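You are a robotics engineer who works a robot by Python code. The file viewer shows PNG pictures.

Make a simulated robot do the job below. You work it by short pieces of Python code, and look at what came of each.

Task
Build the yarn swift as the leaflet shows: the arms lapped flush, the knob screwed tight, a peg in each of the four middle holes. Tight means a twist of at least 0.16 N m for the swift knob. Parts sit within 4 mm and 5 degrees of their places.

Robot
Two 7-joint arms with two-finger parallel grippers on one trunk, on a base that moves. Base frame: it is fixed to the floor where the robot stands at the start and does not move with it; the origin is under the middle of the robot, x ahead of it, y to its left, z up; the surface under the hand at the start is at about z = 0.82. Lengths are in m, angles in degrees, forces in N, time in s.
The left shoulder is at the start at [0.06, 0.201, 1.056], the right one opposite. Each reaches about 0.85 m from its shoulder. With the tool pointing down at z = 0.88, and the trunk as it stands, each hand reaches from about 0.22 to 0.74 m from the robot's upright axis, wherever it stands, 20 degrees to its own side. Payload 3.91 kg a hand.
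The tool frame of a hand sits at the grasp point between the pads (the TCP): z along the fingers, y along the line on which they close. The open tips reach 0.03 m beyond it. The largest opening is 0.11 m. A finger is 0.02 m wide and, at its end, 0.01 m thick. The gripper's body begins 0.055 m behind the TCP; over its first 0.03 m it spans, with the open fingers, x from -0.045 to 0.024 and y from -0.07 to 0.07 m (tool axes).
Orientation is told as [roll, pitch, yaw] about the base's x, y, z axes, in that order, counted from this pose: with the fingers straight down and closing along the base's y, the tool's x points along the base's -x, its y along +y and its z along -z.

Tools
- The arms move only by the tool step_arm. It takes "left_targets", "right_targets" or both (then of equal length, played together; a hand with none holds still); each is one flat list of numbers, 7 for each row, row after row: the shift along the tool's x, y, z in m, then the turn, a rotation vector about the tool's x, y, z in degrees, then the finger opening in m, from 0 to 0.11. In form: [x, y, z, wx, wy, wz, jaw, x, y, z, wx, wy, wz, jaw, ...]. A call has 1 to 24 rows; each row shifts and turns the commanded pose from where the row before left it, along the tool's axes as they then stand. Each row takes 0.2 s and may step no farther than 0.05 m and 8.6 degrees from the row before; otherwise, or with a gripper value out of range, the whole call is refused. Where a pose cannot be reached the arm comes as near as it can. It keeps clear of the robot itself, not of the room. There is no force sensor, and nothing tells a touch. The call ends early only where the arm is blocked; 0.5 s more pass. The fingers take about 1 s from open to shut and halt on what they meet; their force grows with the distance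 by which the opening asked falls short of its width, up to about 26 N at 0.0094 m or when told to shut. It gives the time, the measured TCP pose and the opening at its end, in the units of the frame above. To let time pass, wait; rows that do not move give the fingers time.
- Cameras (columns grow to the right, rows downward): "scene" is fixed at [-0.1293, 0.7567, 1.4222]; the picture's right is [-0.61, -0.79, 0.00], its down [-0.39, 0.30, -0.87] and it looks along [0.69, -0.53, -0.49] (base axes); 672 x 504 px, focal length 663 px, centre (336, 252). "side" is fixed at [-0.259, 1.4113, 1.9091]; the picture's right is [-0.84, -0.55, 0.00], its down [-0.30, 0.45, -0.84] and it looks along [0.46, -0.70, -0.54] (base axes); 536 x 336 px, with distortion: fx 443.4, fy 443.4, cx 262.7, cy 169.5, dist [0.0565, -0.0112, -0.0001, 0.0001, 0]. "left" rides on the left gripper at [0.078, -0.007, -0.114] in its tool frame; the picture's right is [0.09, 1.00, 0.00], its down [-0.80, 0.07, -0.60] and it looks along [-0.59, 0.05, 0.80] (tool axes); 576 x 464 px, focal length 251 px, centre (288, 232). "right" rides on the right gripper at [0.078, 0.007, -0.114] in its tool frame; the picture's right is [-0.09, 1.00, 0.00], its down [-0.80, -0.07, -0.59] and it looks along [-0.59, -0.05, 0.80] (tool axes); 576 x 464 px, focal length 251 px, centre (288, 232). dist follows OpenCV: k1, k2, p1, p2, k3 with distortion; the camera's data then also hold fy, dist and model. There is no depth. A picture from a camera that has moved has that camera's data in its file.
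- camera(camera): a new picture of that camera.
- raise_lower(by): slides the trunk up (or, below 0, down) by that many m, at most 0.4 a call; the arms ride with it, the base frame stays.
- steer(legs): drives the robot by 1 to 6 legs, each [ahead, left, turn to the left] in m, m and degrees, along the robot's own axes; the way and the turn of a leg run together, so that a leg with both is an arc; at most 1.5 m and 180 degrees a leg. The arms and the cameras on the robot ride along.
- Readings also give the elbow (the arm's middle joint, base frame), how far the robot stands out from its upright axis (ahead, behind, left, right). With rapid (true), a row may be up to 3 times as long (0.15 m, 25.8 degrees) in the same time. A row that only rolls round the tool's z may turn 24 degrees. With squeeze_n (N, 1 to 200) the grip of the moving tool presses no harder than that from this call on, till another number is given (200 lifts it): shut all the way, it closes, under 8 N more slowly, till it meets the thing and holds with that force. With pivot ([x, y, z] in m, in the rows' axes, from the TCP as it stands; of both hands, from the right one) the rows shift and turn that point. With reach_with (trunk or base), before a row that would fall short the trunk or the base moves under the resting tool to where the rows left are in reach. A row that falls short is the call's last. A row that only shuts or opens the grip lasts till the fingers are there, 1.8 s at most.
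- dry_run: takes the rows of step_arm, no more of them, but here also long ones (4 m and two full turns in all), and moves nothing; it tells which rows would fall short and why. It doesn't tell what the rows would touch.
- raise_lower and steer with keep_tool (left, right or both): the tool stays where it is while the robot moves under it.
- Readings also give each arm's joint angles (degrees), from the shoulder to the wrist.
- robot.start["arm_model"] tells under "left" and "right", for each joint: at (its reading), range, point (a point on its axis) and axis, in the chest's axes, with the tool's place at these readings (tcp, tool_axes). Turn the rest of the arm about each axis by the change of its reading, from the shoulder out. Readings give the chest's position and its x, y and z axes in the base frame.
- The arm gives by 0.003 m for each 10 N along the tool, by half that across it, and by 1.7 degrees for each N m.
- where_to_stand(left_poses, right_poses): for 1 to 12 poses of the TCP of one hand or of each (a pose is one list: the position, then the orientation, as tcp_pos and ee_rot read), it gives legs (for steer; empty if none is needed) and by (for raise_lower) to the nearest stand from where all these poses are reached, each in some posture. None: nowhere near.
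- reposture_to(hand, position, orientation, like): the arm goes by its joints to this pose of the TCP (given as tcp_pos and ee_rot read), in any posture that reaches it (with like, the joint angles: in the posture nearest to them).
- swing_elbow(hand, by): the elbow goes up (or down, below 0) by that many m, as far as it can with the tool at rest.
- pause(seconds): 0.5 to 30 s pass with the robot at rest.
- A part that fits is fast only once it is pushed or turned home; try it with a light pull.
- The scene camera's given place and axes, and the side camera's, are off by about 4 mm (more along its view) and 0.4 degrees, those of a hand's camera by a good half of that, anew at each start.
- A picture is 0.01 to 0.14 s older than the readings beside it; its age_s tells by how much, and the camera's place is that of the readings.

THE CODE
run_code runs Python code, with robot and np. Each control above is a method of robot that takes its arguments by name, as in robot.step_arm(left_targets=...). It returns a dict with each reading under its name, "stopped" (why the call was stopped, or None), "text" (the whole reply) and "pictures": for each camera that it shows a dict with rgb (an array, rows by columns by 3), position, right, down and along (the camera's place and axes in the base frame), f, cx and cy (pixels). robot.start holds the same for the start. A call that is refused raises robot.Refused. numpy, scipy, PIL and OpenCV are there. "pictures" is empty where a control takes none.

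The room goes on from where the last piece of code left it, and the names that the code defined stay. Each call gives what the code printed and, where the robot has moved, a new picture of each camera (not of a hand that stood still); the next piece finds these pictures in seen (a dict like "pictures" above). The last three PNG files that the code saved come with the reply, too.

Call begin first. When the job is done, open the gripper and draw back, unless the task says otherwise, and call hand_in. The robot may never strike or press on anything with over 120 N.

Request:
begin()

```text
The code runs in /workdir/runs/start0.
time: 0.0
left_tcp_pos: [0.4405, 0.2645, 1.1027]
left_ee_rot: [0.0, 0.1, -0.1]
left_opening: 0.1099
left_joint angles: [-6.4, 12.9, -2.6, 90.2, -19.8, 78.9, 8.0]
left_elbow: [0.1373, 0.305, 1.3698]
right_tcp_pos: [0.4375, -0.0817, 1.1106]
right_ee_rot: [0.1, 0.1, -0.1]
right_opening: 0.1098
right_joint angles: [-4.8, 26.2, 32.9, 86.9, -30.0, 84.5, 43.0]
right_elbow: [0.2065, -0.2943, 1.3446]
trunk travel left (down, up): [-0.5, 0.09]
robot x, y, heading: [0.0014, 0.0009, -0.1]
stands out: [0.491, 0.287, 0.371, 0.371]
chest position: [0.002, 0.0003, 1.0557]
chest axes: [[1.0, 0.0, -0.0017], [0.0, 1.0, -0.0003], [0.0017, 0.0003, 1.0]]
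at 0 s; pictures: scene, right, left, side
```

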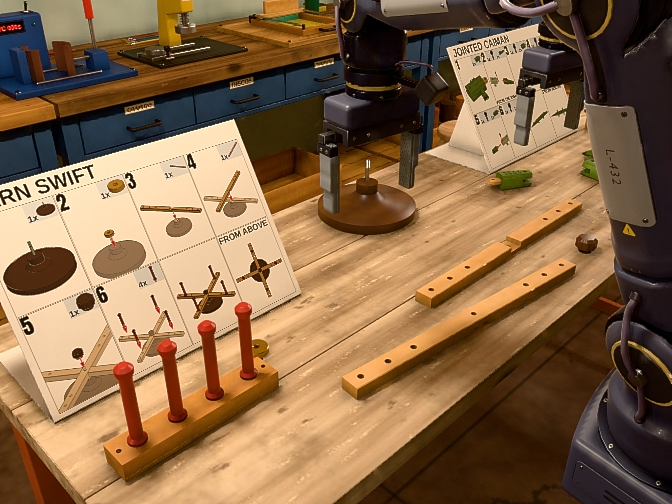

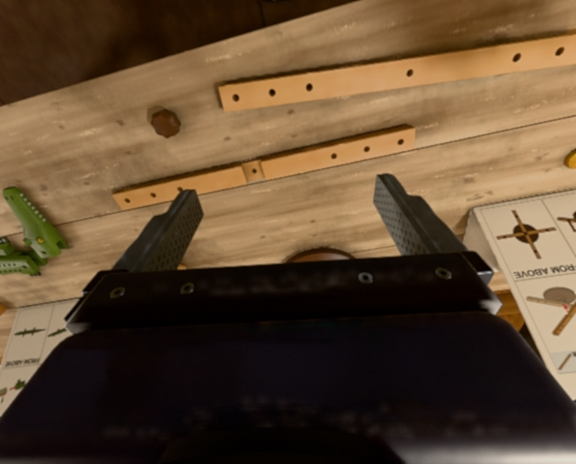

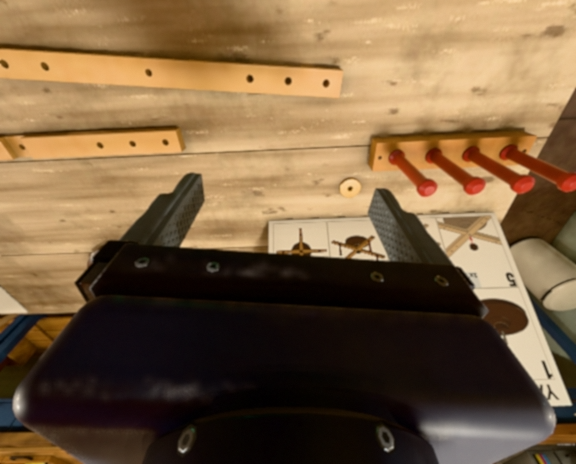

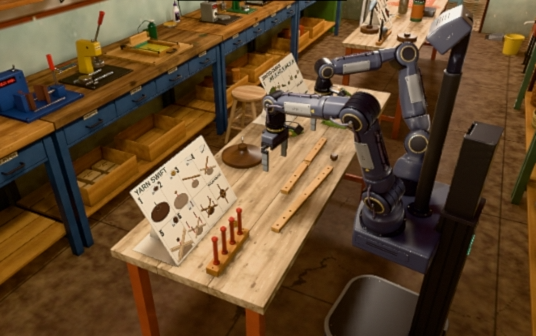

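```python
from PIL import Image
import cv2
print(robot.start.keys())
P=robot.start['pictures']
for k,v in P.items():
    print(k,{a:(b if a!='rgb' else b.shape) for a,b in v.items()})
def save(img,name,box=None,s=1):
    im=Image.fromarray(np.asarray(img).astype(np.uint8))
    if box: im=im.crop(box)
    if s!=1: im=im.resize((int(im.width*s),int(im.height*s)),Image.BICUBIC)
    im.save(name)
save(P['scene']['rgb'],'a.png',(0,110,320,430),4)
save(P['scene']['rgb'],'b.png',(300,130,620,410),4)
print(robot.start['arm_model'])
print(robot.start['text'])
```

```text
dict_keys(['stopped', 'text', 'time', 'left_tcp_pos', 'left_ee_rot', 'left_opening', 'left_joint angles', 'left_elbow', 'right_tcp_pos', 'right_ee_rot', 'right_opening', 'right_joint angles', 'right_elbow', 'trunk travel left (down, up)', 'robot x, y, heading', 'stands out', 'chest position', 'chest axes', 'pictures', 'arm_model'])
scene {'position': array([-0.1293,  0.7567,  1.4222]), 'right': array([-0.6122, -0.7907,  0.    ]), 'down': array([-0.3889,  0.3011, -0.8707]), 'along': array([ 0.6885, -0.5331, -0.4918]), 'f': 662.7, 'cx': 336.0, 'cy': 252.0, 'age_s': 0.051, 'rgb': (504, 672, 3)}
right {'position': array([ 0.361 , -0.0743,  1.2243]), 'right': array([0.0896, 0.996 , 0.0013]), 'down': array([ 0.8011, -0.0728,  0.5941]), 'along': array([ 0.5918, -0.0521, -0.8044]), 'f': 250.6, 'cx': 288.0, 'cy': 232.0, 'age_s': 0.028, 'rgb': (464, 576, 3)}
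left {'position': array([0.3609, 0.2567, 1.2167]), 'right': array([-0.087 ,  0.9962, -0.0011]), 'down': array([0.8014, 0.0706, 0.594 ]), 'along': array([ 0.5918,  0.0508, -0.8045]), 'f': 250.6, 'cx': 288.0, 'cy': 232.0, 'age_s': 0.032, 'rgb': (464, 576, 3)}
side {'position': array([-0.259 ,  1.4113,  1.9091]), 'right': array([-0.836 , -0.5487,  0.    ]), 'down': array([-0.2965,  0.4517, -0.8415]), 'along': array([ 0.4617, -0.7035, -0.5403]), 'f': 443.4, 'cx': 262.7, 'cy': 169.5, 'fy': 443.4, 'dist': array([ 0.0565, -0.0112, -0.0001,  0.0001,  0.    ]), 'model': 'radial', 'age_s': 0.033, 'rgb': (336, 536, 3)}
{'left': {'at': [-6.42, 12.87, -2.65, 90.25, -19.81, 78.92, 8.02], 'range': [[-129.0, 129.0], [-84.0, 118.0], [-147.0, 147.0], [2.0, 152.0], [-164.0, 164.0], [-115.0, 115.0], [-172.0, 172.0]], 'point': [[0.0584, 0.1459, -0.1508], [0.0582, 0.2011, 0.0004], [0.0804, 0.2326, 0.0942], [0.1324, 0.3061, 0.313], [0.2295, 0.2924, 0.294], [0.4358, 0.2634, 0.2538], [0.4359, 0.2634, 0.1838]], 'axis': [[-0.0016, 0.3426, 0.9395], [0.1125, 0.9336, -0.3403], [-0.2197, -0.3106, -0.9248], [0.0675, 0.9408, -0.332], [-0.9723, 0.1367, 0.1897], [0.1394, 0.9902, 0.0007], [-0.0025, -0.0004, 1.0]], 'slides': [False, False, False, False, False, False, False], 'tcp': [0.4363, 0.2635, 0.0488], 'tool_axes': [[-1.0, -0.0001, -0.0025], [-0.0001, 1.0, 0.0004], [0.0025, 0.0004, -1.0]]}, 'right': {'at': [-4.77, 26.18, 32.88, 86.87, -30.04, 84.53, 42.99], 'range': [[-129.0, 129.0], [-84.0, 118.0], [-147.0, 147.0], [2.0, 152.0], [-164.0, 164.0], [-115.0, 115.0], [-172.0, 172.0]], 'point': [[0.0584, -0.1465, -0.1509], [0.0582, -0.2017, 0.0003], [0.1026, -0.2295, 0.0871], [0.2063, -0.2942, 0.2897], [0.279, -0.2265, 0.2804], [0.4337, -0.0826, 0.2608], [0.4339, -0.0826, 0.1908]], 'axis': [[0.0016, 0.3432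, -0.9393], [-0.0837, 0.936, 0.3419], [0.4381, -0.2736, 0.8563], [-0.5562, 0.6658, 0.4973], [0.7291, 0.6782, -0.0926], [-0.6812, 0.7321, -0.0014], [0.003, 0.0009, -1.0]], 'slides': [False, False, False, False, False, False, False], 'tcp': [0.4343, -0.0824, 0.0558], 'tool_axes': [[-1.0, 0.001, -0.003], [0.001, 1.0, 0.0009], [0.003, 0.0009, -1.0]]}}
time: 0.0
left_tcp_pos: [0.4405, 0.2645, 1.1027]
left_ee_rot: [0.0, 0.1, -0.1]
left_opening: 0.1099
left_joint angles: [-6.4, 12.9, -2.6, 90.2, -19.8, 78.9, 8.0]
left_elbow: [0.1373, 0.305, 1.3698]
right_tcp_pos: [0.4375, -0.0817, 1.1106]
right_ee_rot: [0.1, 0.1, -0.1]
right_opening: 0.1098
right_joint angles: [-4.8, 26.2, 32.9, 86.9, -30.0, 84.5, 43.0]
right_elbow: [0.2065, -0.2943, 1.3446]
trunk travel left (down, up): [-0.5, 0.09]
robot x, y, heading: [0.0014, 0.0009, -0.1]
stands out: [0.491, 0.287, 0.371, 0.371]
chest position: [0.002, 0.0003, 1.0557]
chest axes: [[1.0, 0.0, -0.0017], [0.0, 1.0, -0.0003], [0.0017, 0.0003, 1.0]]
at 0 s; pictures: a.png, b.png
```

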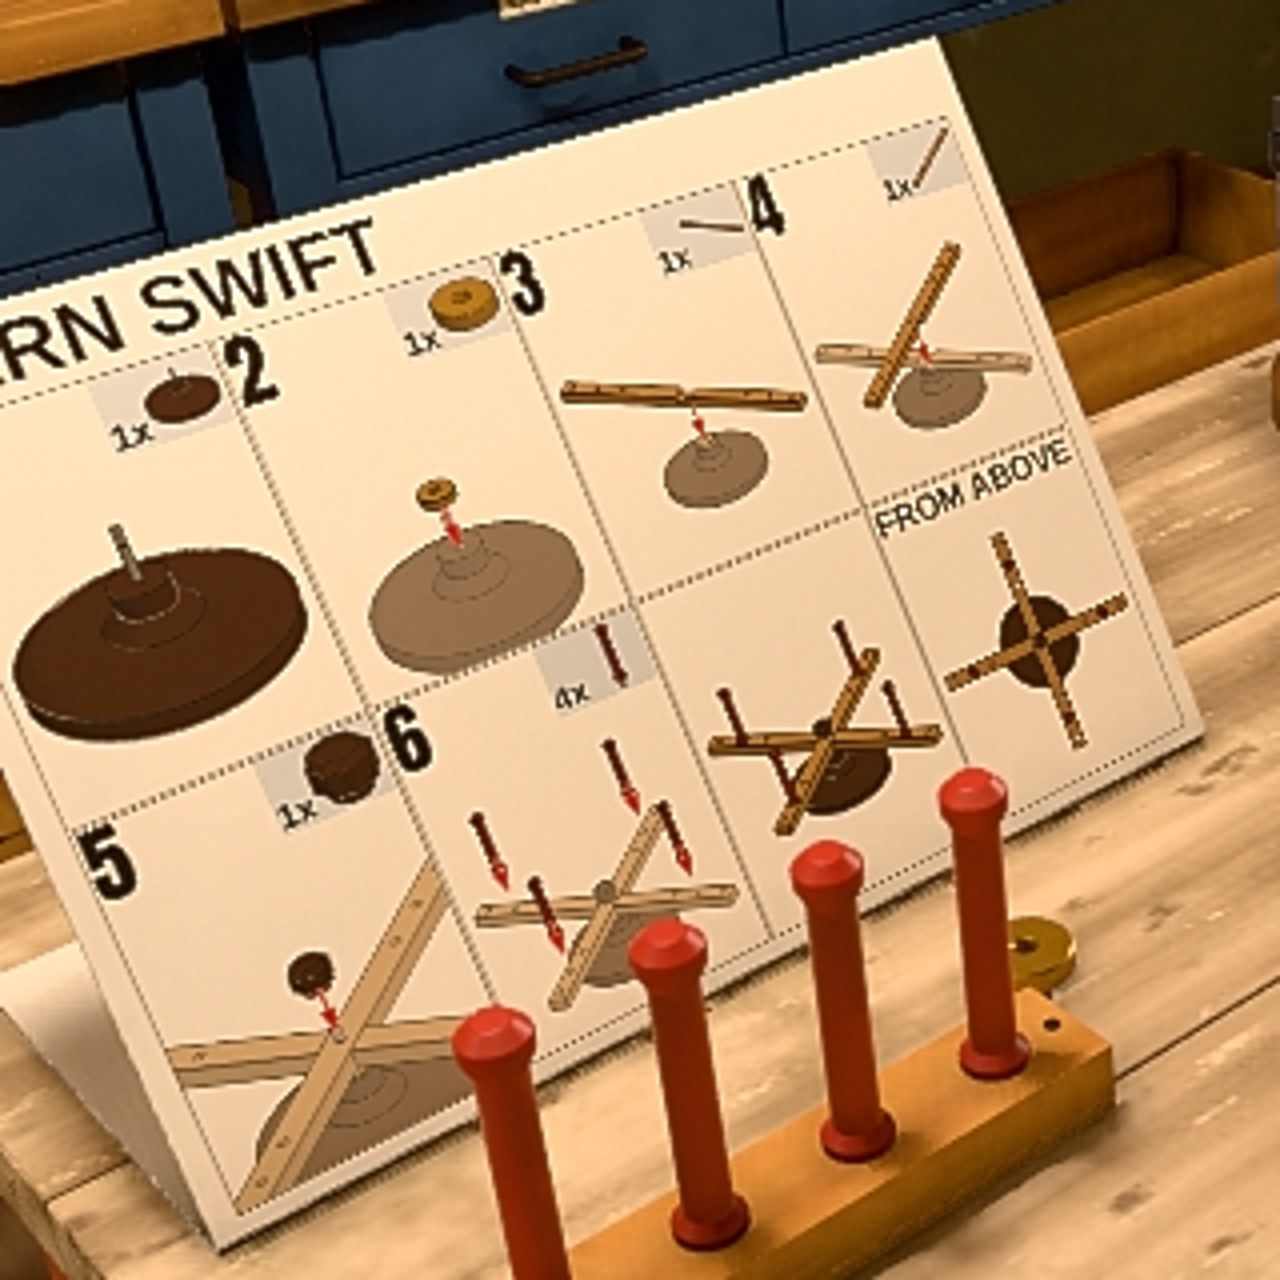

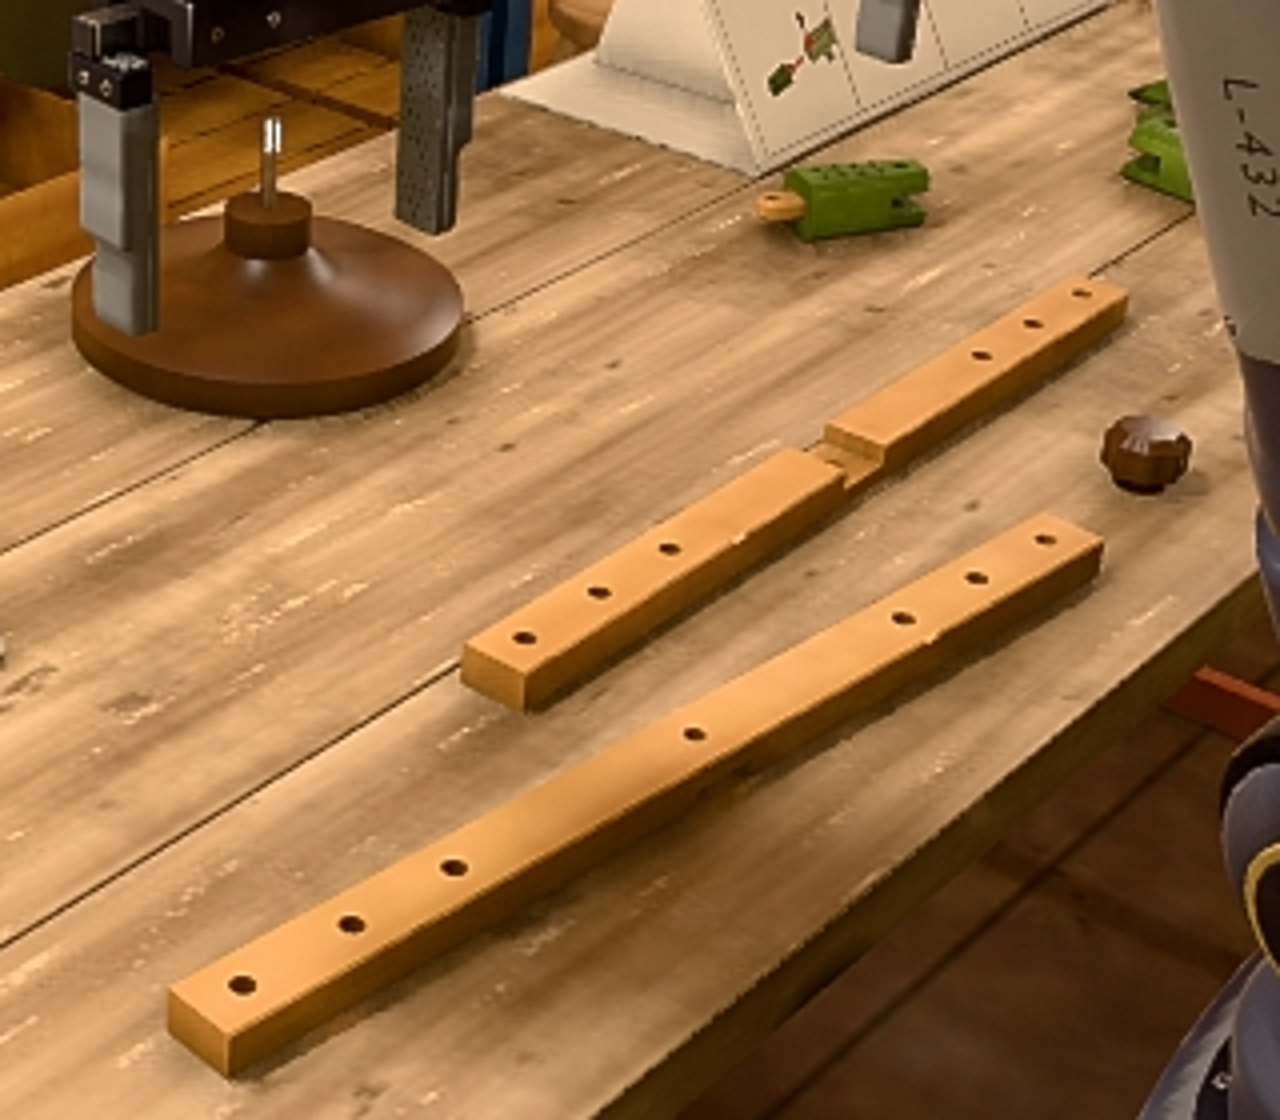

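```python
from scipy.spatial.transform import Rotation as Rot
np.set_printoptions(precision=4,suppress=True)
def ray(c,u,v):
    x=(u-c['cx'])/c['f']; y=(v-c['cy'])/c.get('fy',c['f'])
    if 'dist' in c:
        p=cv2.undistortPoints(np.array([[[x,y]]],float),np.eye(3),np.array(c['dist'],float))[0,0]; x,y=p
    d=np.array(c['along'])+x*np.array(c['right'])+y*np.array(c['down'])
    return np.array(c['position']),d/np.linalg.norm(d)
def onz(c,u,v,z):
    o,d=ray(c,u,v); return o+d*(z-o[2])/d[2]
def proj(c,p):
    q=np.asarray(p,float)-c['position']
    z=q@c['along']; x=q@c['right']/z; y=q@c['down']/z
    if 'dist' in c:
        k1,k2,p1,p2,k3=c['dist']; r2=x*x+y*y; s=1+k1*r2+k2*r2*r2+k3*r2**3
        x,y=x*s+2*p1*x*y+p2*(r2+2*x*x), y*s+p1*(r2+2*y*y)+2*p2*x*y
    return np.stack([c['cx']+c['f']*x,c['cy']+c.get('fy',c['f'])*y],-1)
def tri(obs):
    A=np.zeros((3,3));b=np.zeros(3);R=[ray(*o) for o in obs]
    for o,d in R:
        M=np.eye(3)-np.outer(d,d);A+=M;b+=M@o
    p=np.linalg.solve(A,b)
    return p,np.array([np.linalg.norm(np.cross(p-o,d)) for o,d in R])
S=P['scene'];L=P['left'];Rr=P['right']
def b2(x,y): return (300+x/4,130+y/4)
print('upper centre',tri([(S,*b2(694,734)),(L,149,73),(Rr,409.5,73)]))
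print('upper L end hole',tri([(S,*b2(242,985)),(L,326,83)]))
print('upper R end hole',tri([(S,*b2(1045,540)),(Rr,236,98)]))
print('lower L end hole',tri([(S,*b2(524,637)),(L,165.5,142.5),(Rr,400.5,142)]))
print('lower R end hole',tri([(S,*b2(1081,293)),(Rr,127,201)]))
print('knob',tri([(S,*b2(1146,440)),(Rr,165,122)]))
print('washer',tri([(S,1025/4,110+945/4),(L,350,187)]))
print('peg tops',[tri([(S,a/4,110+b/4),(L,*l)]) for (a,b),l in [((973,785),(428,188)),((827,858),(476,186)),((668,937),(524,185)),((495,1025),(572,182))]])
print('base',onz(S,*b2(268,320),0.835),tri([(S,*b2(272,120)),(P['side'],243,142)]))
save(S['rgb'],'a.png',(440,280,540,350),10)
save(Rr['rgb'],'b.png',(90,20,576,230),3)
save(P['side']['rgb'],'c.png',(100,80,380,320),4)
```

```text
upper centre (array([0.4023, 0.081 , 0.8419]), array([0.0016, 0.0021, 0.0008]))
upper L end hole (array([0.3945, 0.3089, 0.8428]), array([0.0008, 0.0008]))
upper R end hole (array([ 0.4097, -0.1494,  0.8427]), array([0.0007, 0.0007]))
lower L end hole (array([0.4898, 0.0846, 0.8428]), array([0.0016, 0.0022, 0.001 ]))
lower R end hole (array([ 0.548 , -0.37  ,  0.8446]), array([0.0012, 0.0012]))
knob (array([ 0.4305, -0.2539,  0.8478]), array([0.0003, 0.0003]))
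washer (array([0.5429, 0.3783, 0.8335]), array([0.0029, 0.0029]))
peg tops [(array([0.4784, 0.4286, 0.9579]), array([0.0031, 0.0031])), (array([0.4717, 0.4826, 0.9574]), array([0.0034, 0.0034])), (array([0.4658, 0.5367, 0.9569]), array([0.0033, 0.0033])), (array([0.4585, 0.5906, 0.9559]), array([0.004, 0.004]))]
base [ 0.7913 -0.0357  0.835 ] (array([ 0.7709, -0.0076,  0.9451]), array([0.0129, 0.0129]))
at 0 s; pictures: a.png, b.png, c.png
```

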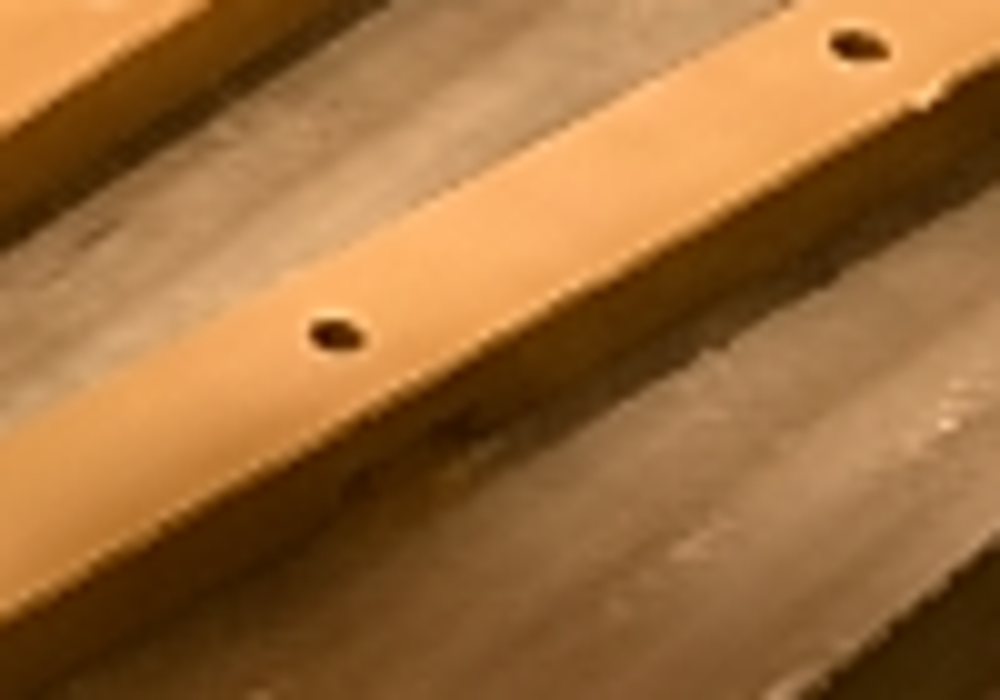

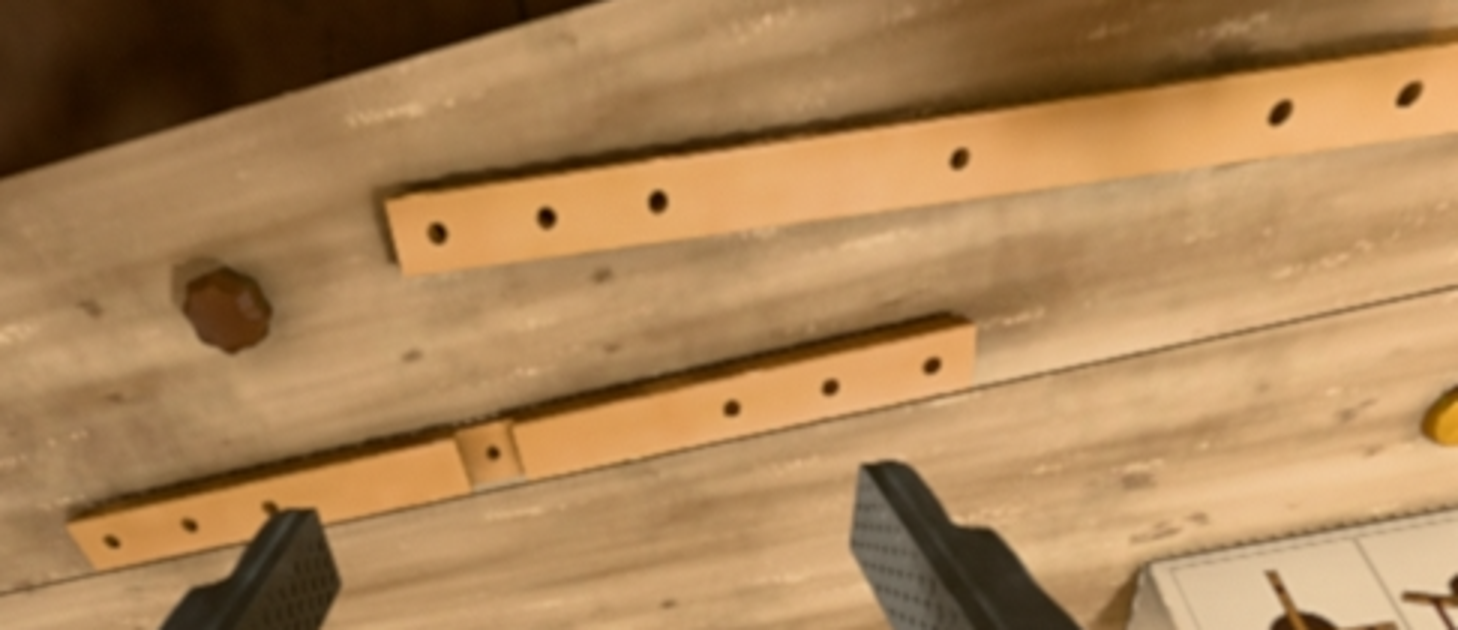

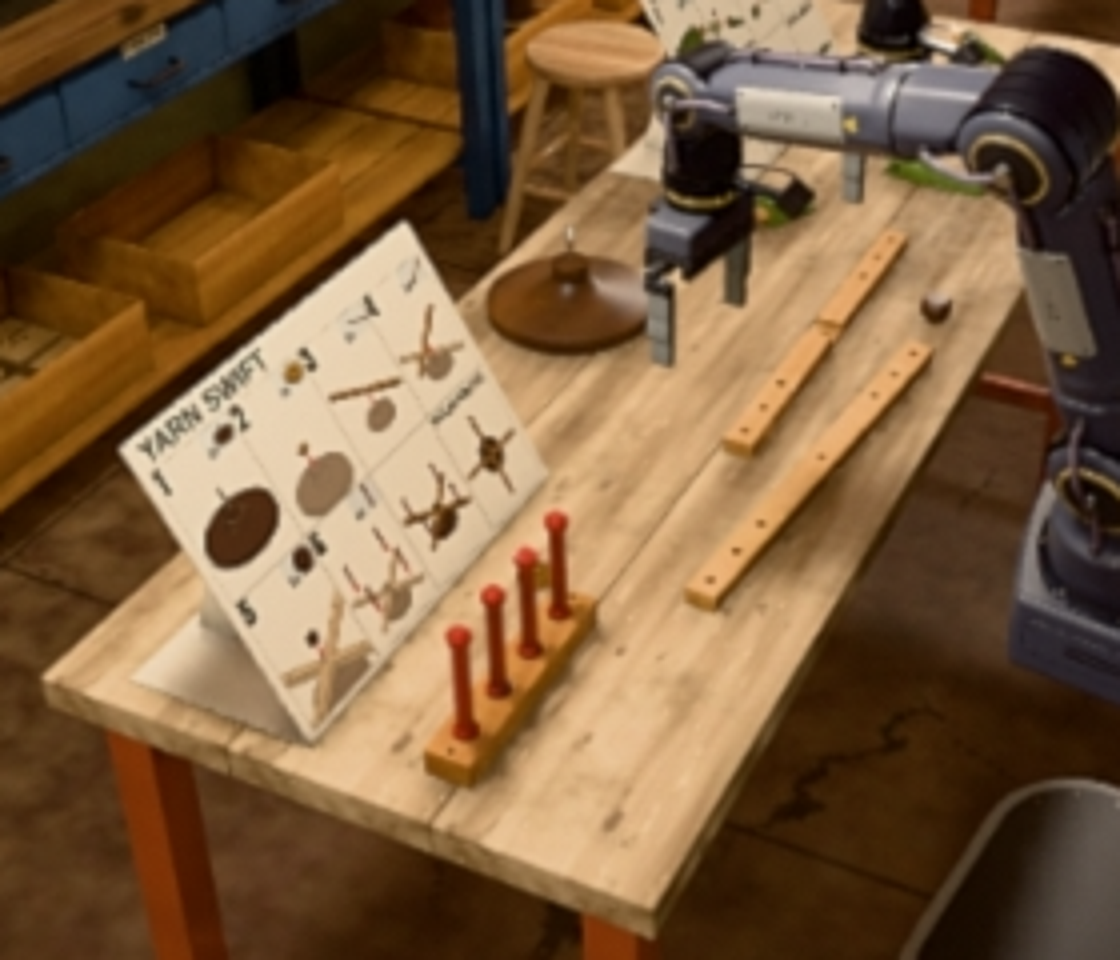

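```python
print('edge R',onz(Rr,2,104,0.822),onz(Rr,180,52,0.822),onz(Rr,355,1,0.822))
print('edge S',onz(S,*b2(1260,570),0.822),onz(S,*b2(600,1120),0.822))
Sd=P['side']
def c2(x,y): return (100+x/4,80+y/4)
print('corners',onz(Sd,*c2(655,905),0.822),onz(Sd,*c2(45,675),0.822),onz(Sd,*c2(1020,265),0.822),onz(Sd,*c2(640,150),0.822))
print('spindle top',tri([(S,*b2(272,120)),(Sd,*c2(571,228))]))
print('hub top',tri([(S,*b2(268,205)),(Sd,*c2(570,260))]))
print('leaflet',tri([(S,236,119),(Sd,*c2(406,222))]),tri([(S,301,294),(Sd,*c2(548,476))]),tri([(S,55,422),(Sd,*c2(315,742))]),onz(Sd,*c2(135,680),0.822))
save(S['rgb'],'a.png',(472,280,672,504),5)
save(Sd['rgb'],'b.png',(300,150,536,336),5)
for x in (0.7,0.75,0.79):
  print(x,robot.where_to_stand(left_poses=[[x,-0.035,0.9,0,0,0]])['text'])
  print(x,robot.where_to_stand(right_poses=[[x,-0.035,0.9,0,0,0]])['text'])
```

```text
edge R [ 0.3901 -0.4919  0.822 ] [ 0.3537 -0.2144  0.822 ] [0.3245 0.0094 0.822 ]
edge S [ 0.3552 -0.2345  0.822 ] [0.2916 0.2441 0.822 ]
corners [0.243  0.6405 0.822 ] [0.8327 0.7216 0.822 ] [ 0.4061 -0.4309  0.822 ] [ 0.9754 -0.4422  0.822 ]
spindle top (array([ 0.8043, -0.044 ,  0.9343]), array([0.003, 0.003]))
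hub top (array([ 0.813 , -0.0511,  0.8849]), array([0.0019, 0.0019]))
leaflet (array([0.7878, 0.2526, 1.081 ]), array([0.0035, 0.0035])) (array([0.6396, 0.2354, 0.8173]), array([0.0007, 0.0007])) (array([0.5743, 0.6571, 0.8278]), array([0.0011, 0.0011])) [0.7616 0.6834 0.822 ]
0.7 legs: [[0.225, -0.075, 0.0]]
by: -0.2
0.7 legs: [[0.075, 0.075, 0.0], [0.0, 0.0, 15.0]]
by: 0.0
0.75 legs: [[0.3, -0.075, 0.0]]
by: -0.2
0.75 legs: [[0.3, 0.0, 0.0]]
by: -0.2
0.79 legs: [[0.3, -0.075, 0.0]]
by: -0.2
0.79 legs: [[0.3, 0.075, 0.0]]
by: -0.2
at 0 s; pictures: scene, side, a.png, b.png
```

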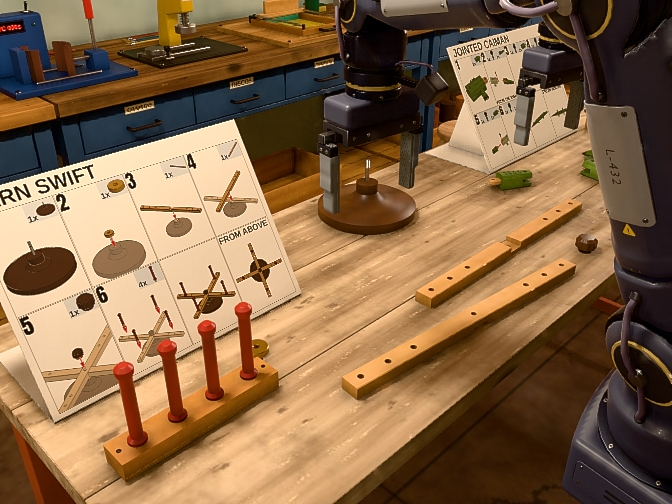

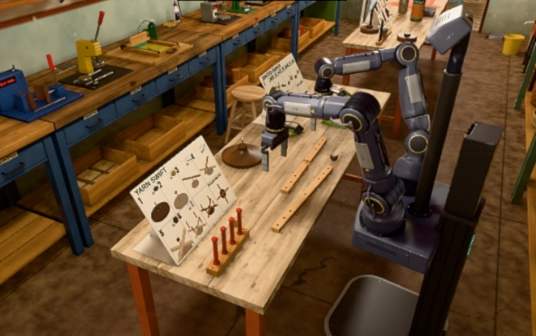

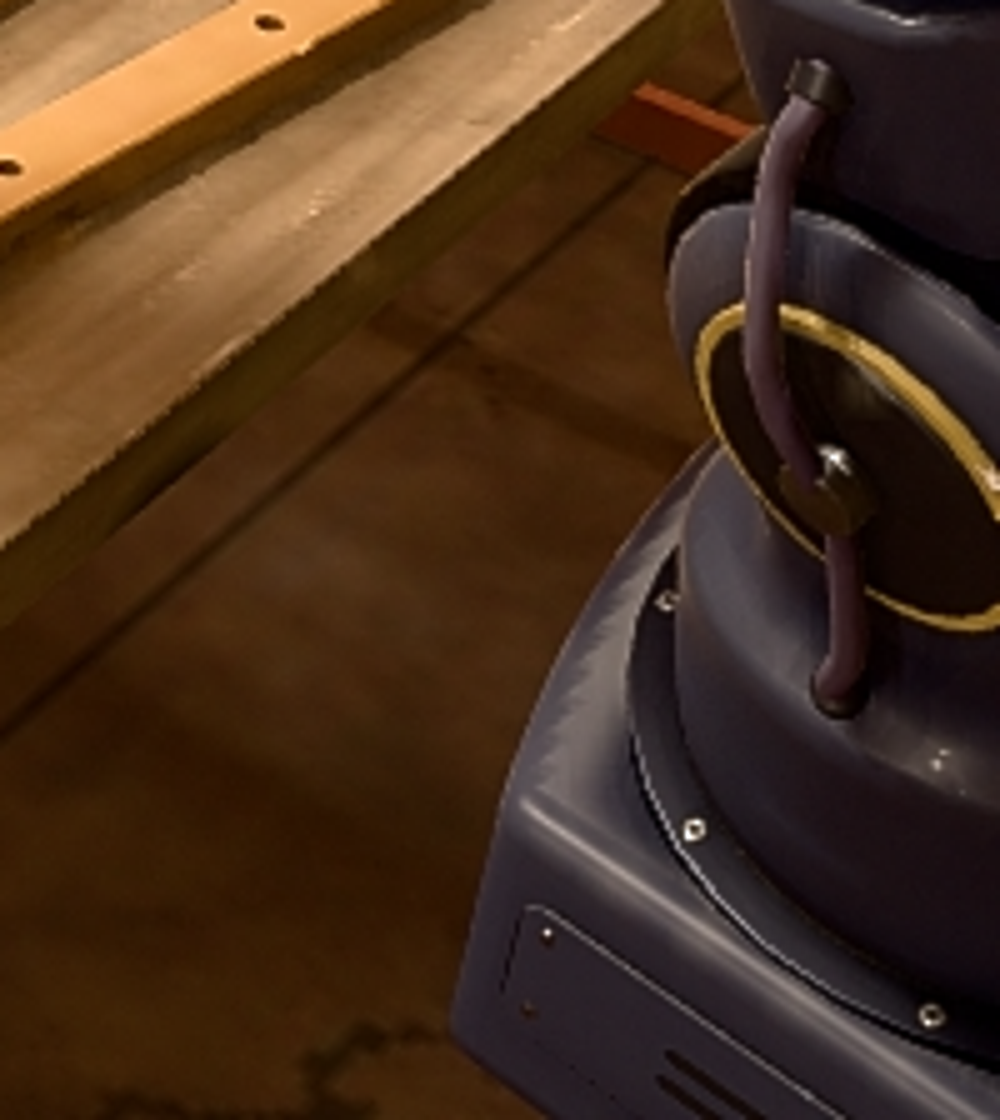

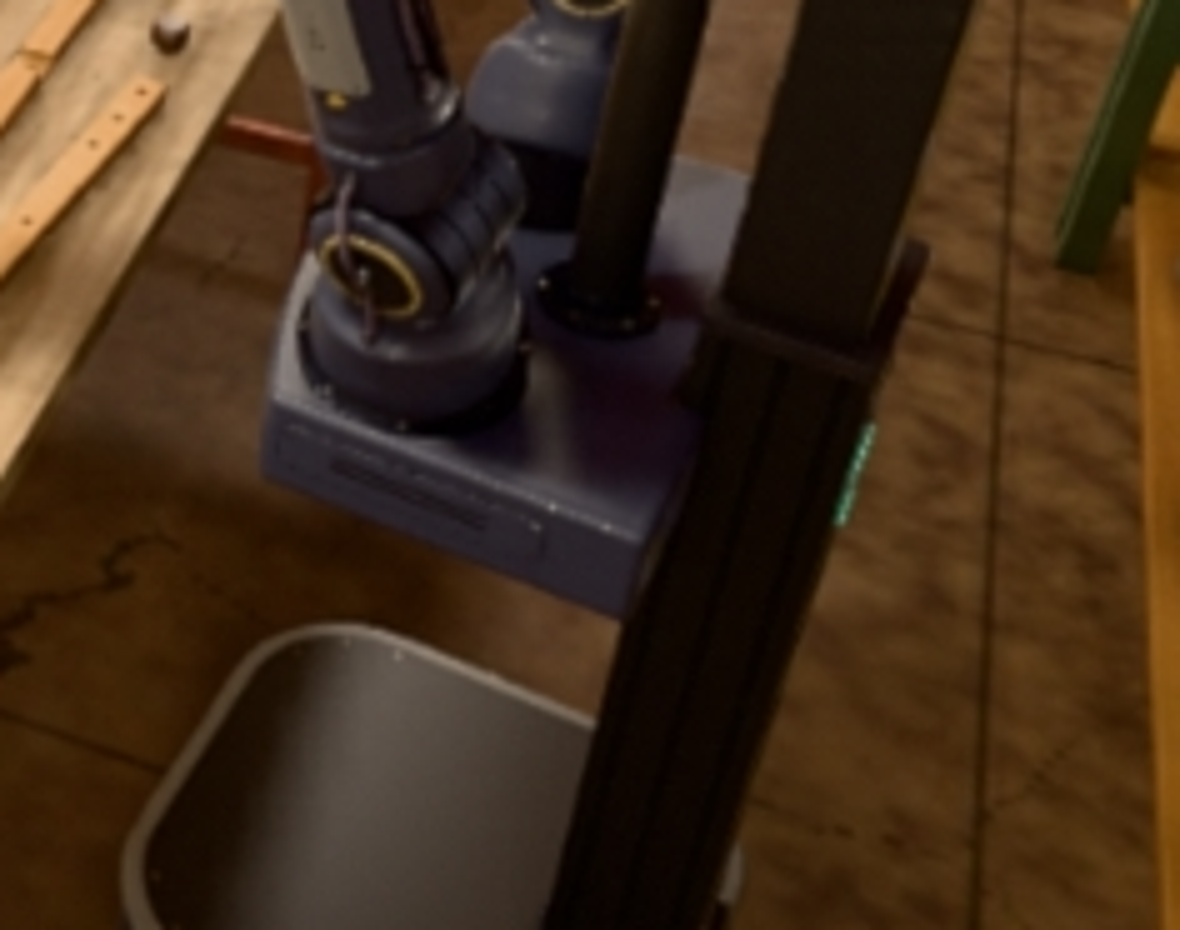

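```python
print('torso bottom corner',tri([(S,472+455/5,280+1035/5),(Sd,300+263/5,150+472/5)]))
print('torso top corner',tri([(S,472+515/5,280+800/5),(Sd,300+270/5,150+400/5)]))
print('mobile base',[onz(Sd,300+x/5,150+y/5,0.3) for x,y in [(125,865),(260,650),(370,625),(590,720)]])
def Rtool(rpy):
    R0=np.diag([-1.,1,-1])
    return Rot.from_euler('xyz',rpy,degrees=True).as_matrix()@R0
def rpy_of(R):
    return Rot.from_matrix(R@np.diag([-1.,1,-1])).as_euler('xyz',degrees=True)
st=robot.start
def dry(hand,st,p,rpy=(0,0,0)):
    R=Rtool(st[hand+'_ee_rot']); d=R.T@(np.array(p)-st[hand+'_tcp_pos']); w=Rot.from_matrix(R.T@Rtool(rpy)).as_rotvec(degrees=True)
    return robot.dry_run(**{hand+'_targets':list(map(float,[*d,*w,0.1]))})
for p in [(0.6,-0.035,0.9),(0.65,-0.035,0.9),(0.7,-0.035,0.9),(0.7,-0.035,1.0),(0.75,-0.035,0.9)]:
    for h in ('left','right'):
        print(p,h,dry(h,st,p)['text'])
```

```text
torso bottom corner (array([0.1301, 0.2272, 0.8148]), array([0.0008, 0.0008]))
torso top corner (array([0.144 , 0.1954, 0.8552]), array([0.001, 0.001]))
mobile base [array([0.2129, 0.1992, 0.3   ]), array([ 0.2154, -0.0959,  0.3   ]), array([ 0.1396, -0.1854,  0.3   ]), array([-0.0727, -0.1854,  0.3   ])]
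(0.6, -0.035, 0.9) left every row is in reach
(0.6, -0.035, 0.9) right every row is in reach
(0.65, -0.035, 0.9) left every row is in reach
(0.65, -0.035, 0.9) right every row is in reach
(0.7, -0.035, 0.9) left left hand would fall short: row 1 (row 1: joint 4 at its end (1 is at the shoulder); short by 0.044 m and 0.0 degrees; no clear posture reaches the last pose from here; it does with the base 0.1 m ahead and 0.0 to the left; it does with the tool turned by [0.0, -30.0, 0.0] degrees about the base axes; with reach_with the robot looks for a place from which the rows are in reach)
(0.7, -0.035, 0.9) right right hand would fall short: row 1 (row 1: joint 4 at its end (1 is at the shoulder); short by 0.014 m and 0.0 degrees; no clear posture reaches the last pose from here; it does with the base 0.1 m ahead and 0.0 to the left; it does with the tool turned by [21.0, -21.0, 0.0] degrees about the base axes; with reach_with the robot looks for a place from which the rows are in reach)
(0.7, -0.035, 1.0) left left hand would fall short: row 1 (row 1: joint 4 at its end (1 is at the shoulder); short by 0.062 m and 0.0 degrees; no clear posture reaches the last pose from here; it does with the base 0.141 m ahead and -0.141 to the left; it does with the tool turned by [0.0, -30.0, 0.0] degrees about the base axes; with reach_with the robot looks for a place from which the rows are in reach)
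(0.7, -0.035, 1.0) right right hand would fall short: row 1 (row 1: joint 4 at its end (1 is at the shoulder); short by 0.031 m and 0.0 degrees; no clear posture reaches the last pose from here; it does with the base 0.1 m ahead and 0.0 to the left; it does with the tool turned by [21.0, -21.0, 0.0] degrees about the base axes; with reach_with the robot looks for a place from which the rows are in reach)
(0.75, -0.035, 0.9) left left hand would fall short: row 1 (row 1: joint 4 at its end (1 is at the shoulder); short by 0.105 m and 0.0 degrees; no clear posture reaches the last pose from here; it does with the base 0.2 m ahead and 0.0 to the left; with reach_with the robot looks for a place from which the rows are in reach)
(0.75, -0.035, 0.9) right right hand would fall short: row 1 (row 1: joint 4 at its end (1 is at the shoulder); short by 0.077 m and 0.0 degrees; no clear posture reaches the last pose from here; it does with the base 0.2 m ahead and 0.0 to the left; with reach_with the robot looks for a place from which the rows are in reach)
at 0 s; pictures: scene, side
```

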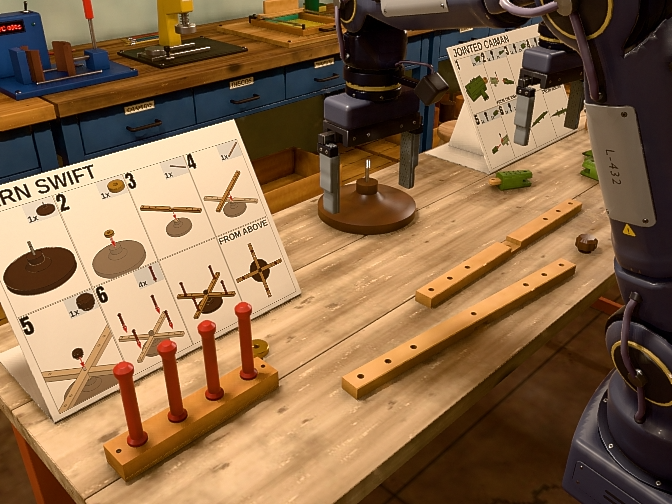

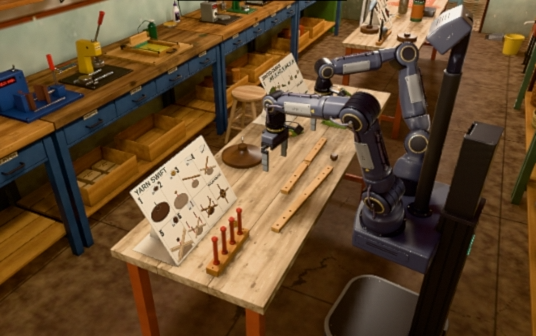

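```python
state={k:v for k,v in robot.start.items() if k not in('pictures','arm_model')}
def upd(r):
    state.update({k:v for k,v in r.items() if k!='pictures'}); return r
def pose(h): return np.array(state[h+'_tcp_pos'],float),Rtool(state[h+'_ee_rot'])
cmd={}; jaw={'left':0.11,'right':0.11}
def sync(h=None):
    for k in ([h] if h else ['left','right']): cmd[k]=pose(k)
sync()
def mkrows(h,p,R,j,step,astep,n=None):
    p0,R0=cmd[h]; p=np.array(p,float)
    rv=Rot.from_matrix(R0.T@R).as_rotvec()
    if n is None: n=max(1,int(np.ceil(max(np.linalg.norm(p-p0)/step,np.degrees(np.linalg.norm(rv))/astep)-1e-9)))
    rows=[];Rc=R0
    for i in range(n):
        rows.append([*(Rc.T@(p-p0)/n),*np.degrees(rv/n),j]); Rc=Rc@Rot.from_rotvec(rv/n).as_matrix()
    return rows
def flat(rows): return [float(x) for r in rows for x in r]
def show(h):
    p,R=pose(h); pc,Rc=cmd[h]
    print(f"{h} t={state['time']} p={p} rpy={state[h+'_ee_rot']} open={state[h+'_opening']} err_mm={np.round((p-pc)*1000,1)} rerr={np.round(Rot.from_matrix(R@Rc.T).as_rotvec(degrees=True),2)} q={state[h+'_joint angles']}")
def move(h,p=None,rpy=None,j=None,step=0.03,astep=7,R=None,quiet=False,d=None,**kw):
    if d is not None: p=cmd[h][0]+np.array(d,float)
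    if p is None: p=cmd[h][0]
    if R is None: R=cmd[h][1] if rpy is None else Rtool(rpy)
    if j is not None: jaw[h]=j
    rows=mkrows(h,p,R,jaw[h],step,astep)
    ok=True
    for i in range(0,len(rows),24):
        r=upd(robot.step_arm(**{h+'_targets':flat(rows[i:i+24])},**kw))
        if r['stopped']:
            print('STOPPED',r['stopped']); ok=False; break
    cmd[h]=(np.array(p,float),R)
    if not quiet or not ok: show(h)
    if not ok: sync(h)
    return r if ok else None
def cam(n):
    r=robot.camera(camera=n); upd(r); return r['pictures'][n]
r=upd(robot.steer(legs=[[0,0,7.6],[0.08,-0.10,0]])); print(r['text']); sync()
```

```text
time: 2.2
left_tcp_pos: [0.4942, 0.2305, 1.1019]
left_ee_rot: [0.0, 0.3, 7.5]
left_opening: 0.1099
left_joint angles: [-6.4, 12.9, -2.7, 90.2, -19.8, 79.0, 8.0]
left_elbow: [0.1847, 0.2353, 1.3673]
right_tcp_pos: [0.5378, -0.1137, 1.1099]
right_ee_rot: [0.0, 0.1, 7.3]
right_opening: 0.1098
right_joint angles: [-4.8, 26.3, 32.8, 86.8, -30.1, 84.6, 42.9]
right_elbow: [0.3399, -0.3528, 1.3465]
trunk travel left (down, up): [-0.5, 0.09]
robot x, y, heading: [0.0914, -0.0879, 7.8]
stands out: [0.492, 0.287, 0.371, 0.371]
chest position: [0.0929, -0.0889, 1.0566]
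chest axes: [[0.9915, 0.1298, -0.002], [-0.1298, 0.9915, -0.0001], [0.002, 0.0004, 1.0]]
at 2 s; pictures: scene, right, left, side
```

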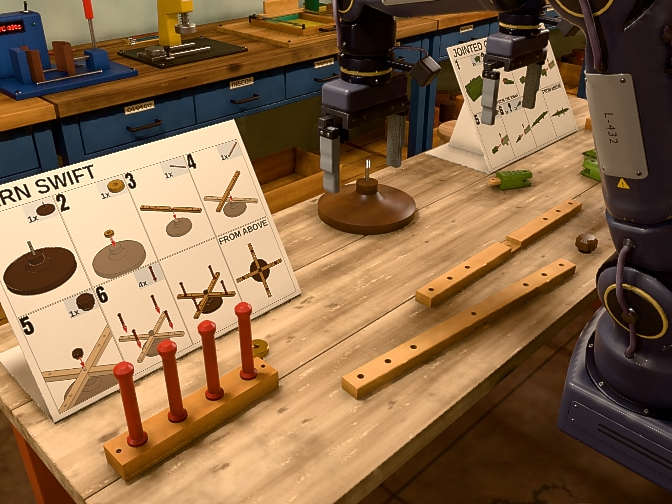

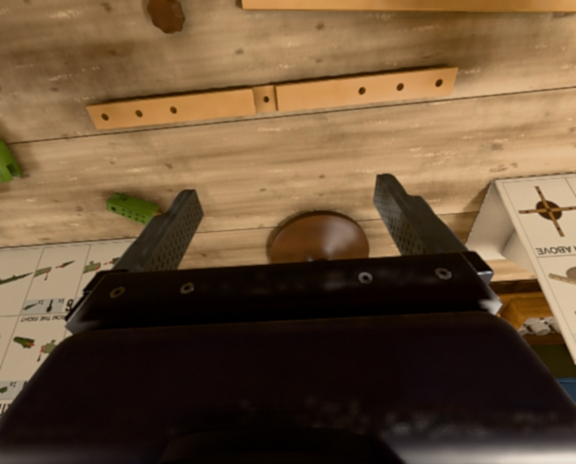

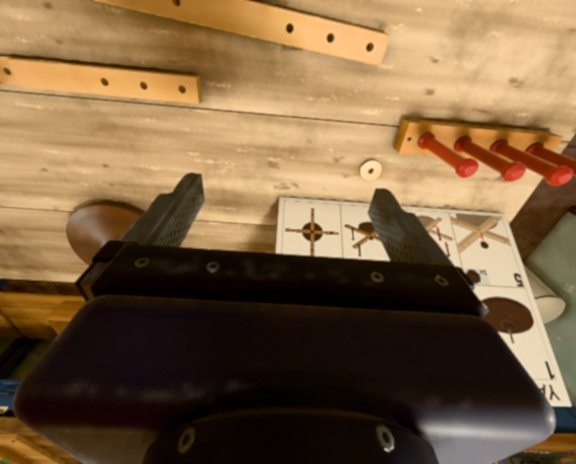

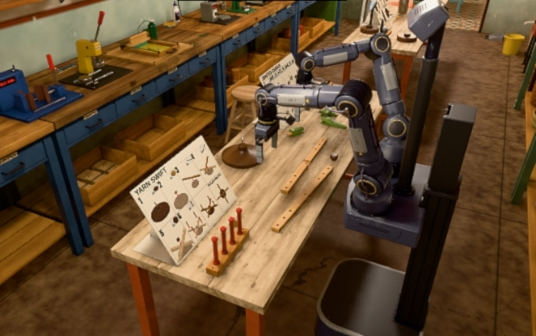

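```python
views=[]
def grab(h,tag=''):
    c=cam(h); c['tcp']=pose(h); c['hand']=h; c['tag']=tag; c['open']=state[h+'_opening']; views.append(c); return c
for h in ('left','right'):
    for c,s in ((P[h],robot.start),):
        c=dict(c); c['tcp']=(np.array(s[h+'_tcp_pos']),Rtool(s[h+'_ee_rot'])); c['hand']=h; c['tag']='start'; views.append(c)
    grab(h,'s2')
for p,rpy in [((0.47,0.16,1.0),(0,0,8)),((0.47,0.16,0.93),(0,0,8)),((0.45,0.16,0.95),(0,0,60)),((0.44,0.18,0.96),(0,0,110)),((0.42,0.16,1.0),(0,0,160))]:
    move('left',p,rpy); c=grab('left','cal')
save(np.vstack([np.hstack([v['rgb'] for v in views[-5:-2]]),np.hstack([v['rgb'] for v in views[-3:]])]),'a.png')
```

```text
left t=4.0 p=[0.4711 0.1606 1.0007] rpy=[-0.4, -0.2, 8.0] open=0.1099 err_mm=[1.1 0.6 0.7] rerr=[-0.37 -0.25 -0.  ] q=[-10.3, 16.5, -1.6, 109.4, -22.5, 59.0, 21.8]
left t=5.1 p=[0.47   0.1583 0.9318] rpy=[-0.4, -0.1, 8.0] open=0.1099 err_mm=[ 0.  -1.7  1.8] rerr=[-0.38 -0.15 -0.  ] q=[-8.3, 24.2, -3.8, 114.1, -25.6, 46.1, 24.0]
left t=7.1 p=[0.449  0.1596 0.9525] rpy=[-0.2, 0.1, 59.8] open=0.1099 err_mm=[-1.  -0.4  2.5] rerr=[-0.19 -0.12 -0.2 ] q=[-18.6, 19.4, -14.5, 117.1, -20.6, 47.5, 71.6]
left t=9.0 p=[0.4395 0.1788 0.9623] rpy=[-0.1, 0.0, 110.3] open=0.1099 err_mm=[-0.5 -1.2  2.3] rerr=[ 0.03 -0.09  0.3 ] q=[-25.4, 17.1, -25.2, 117.5, -17.3, 48.6, 115.6]
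left t=11.0 p=[0.4196 0.1591 1.0033] rpy=[-0.3, -0.1, 160.2] open=0.1099 err_mm=[-0.4 -0.9  3.3] rerr=[ 0.32 -0.01  0.2 ] q=[-38.7, 10.3, -32.0, 118.7, -17.7, 56.2, 170.0]
at 11 s; pictures: scene, left, side, a.png
```

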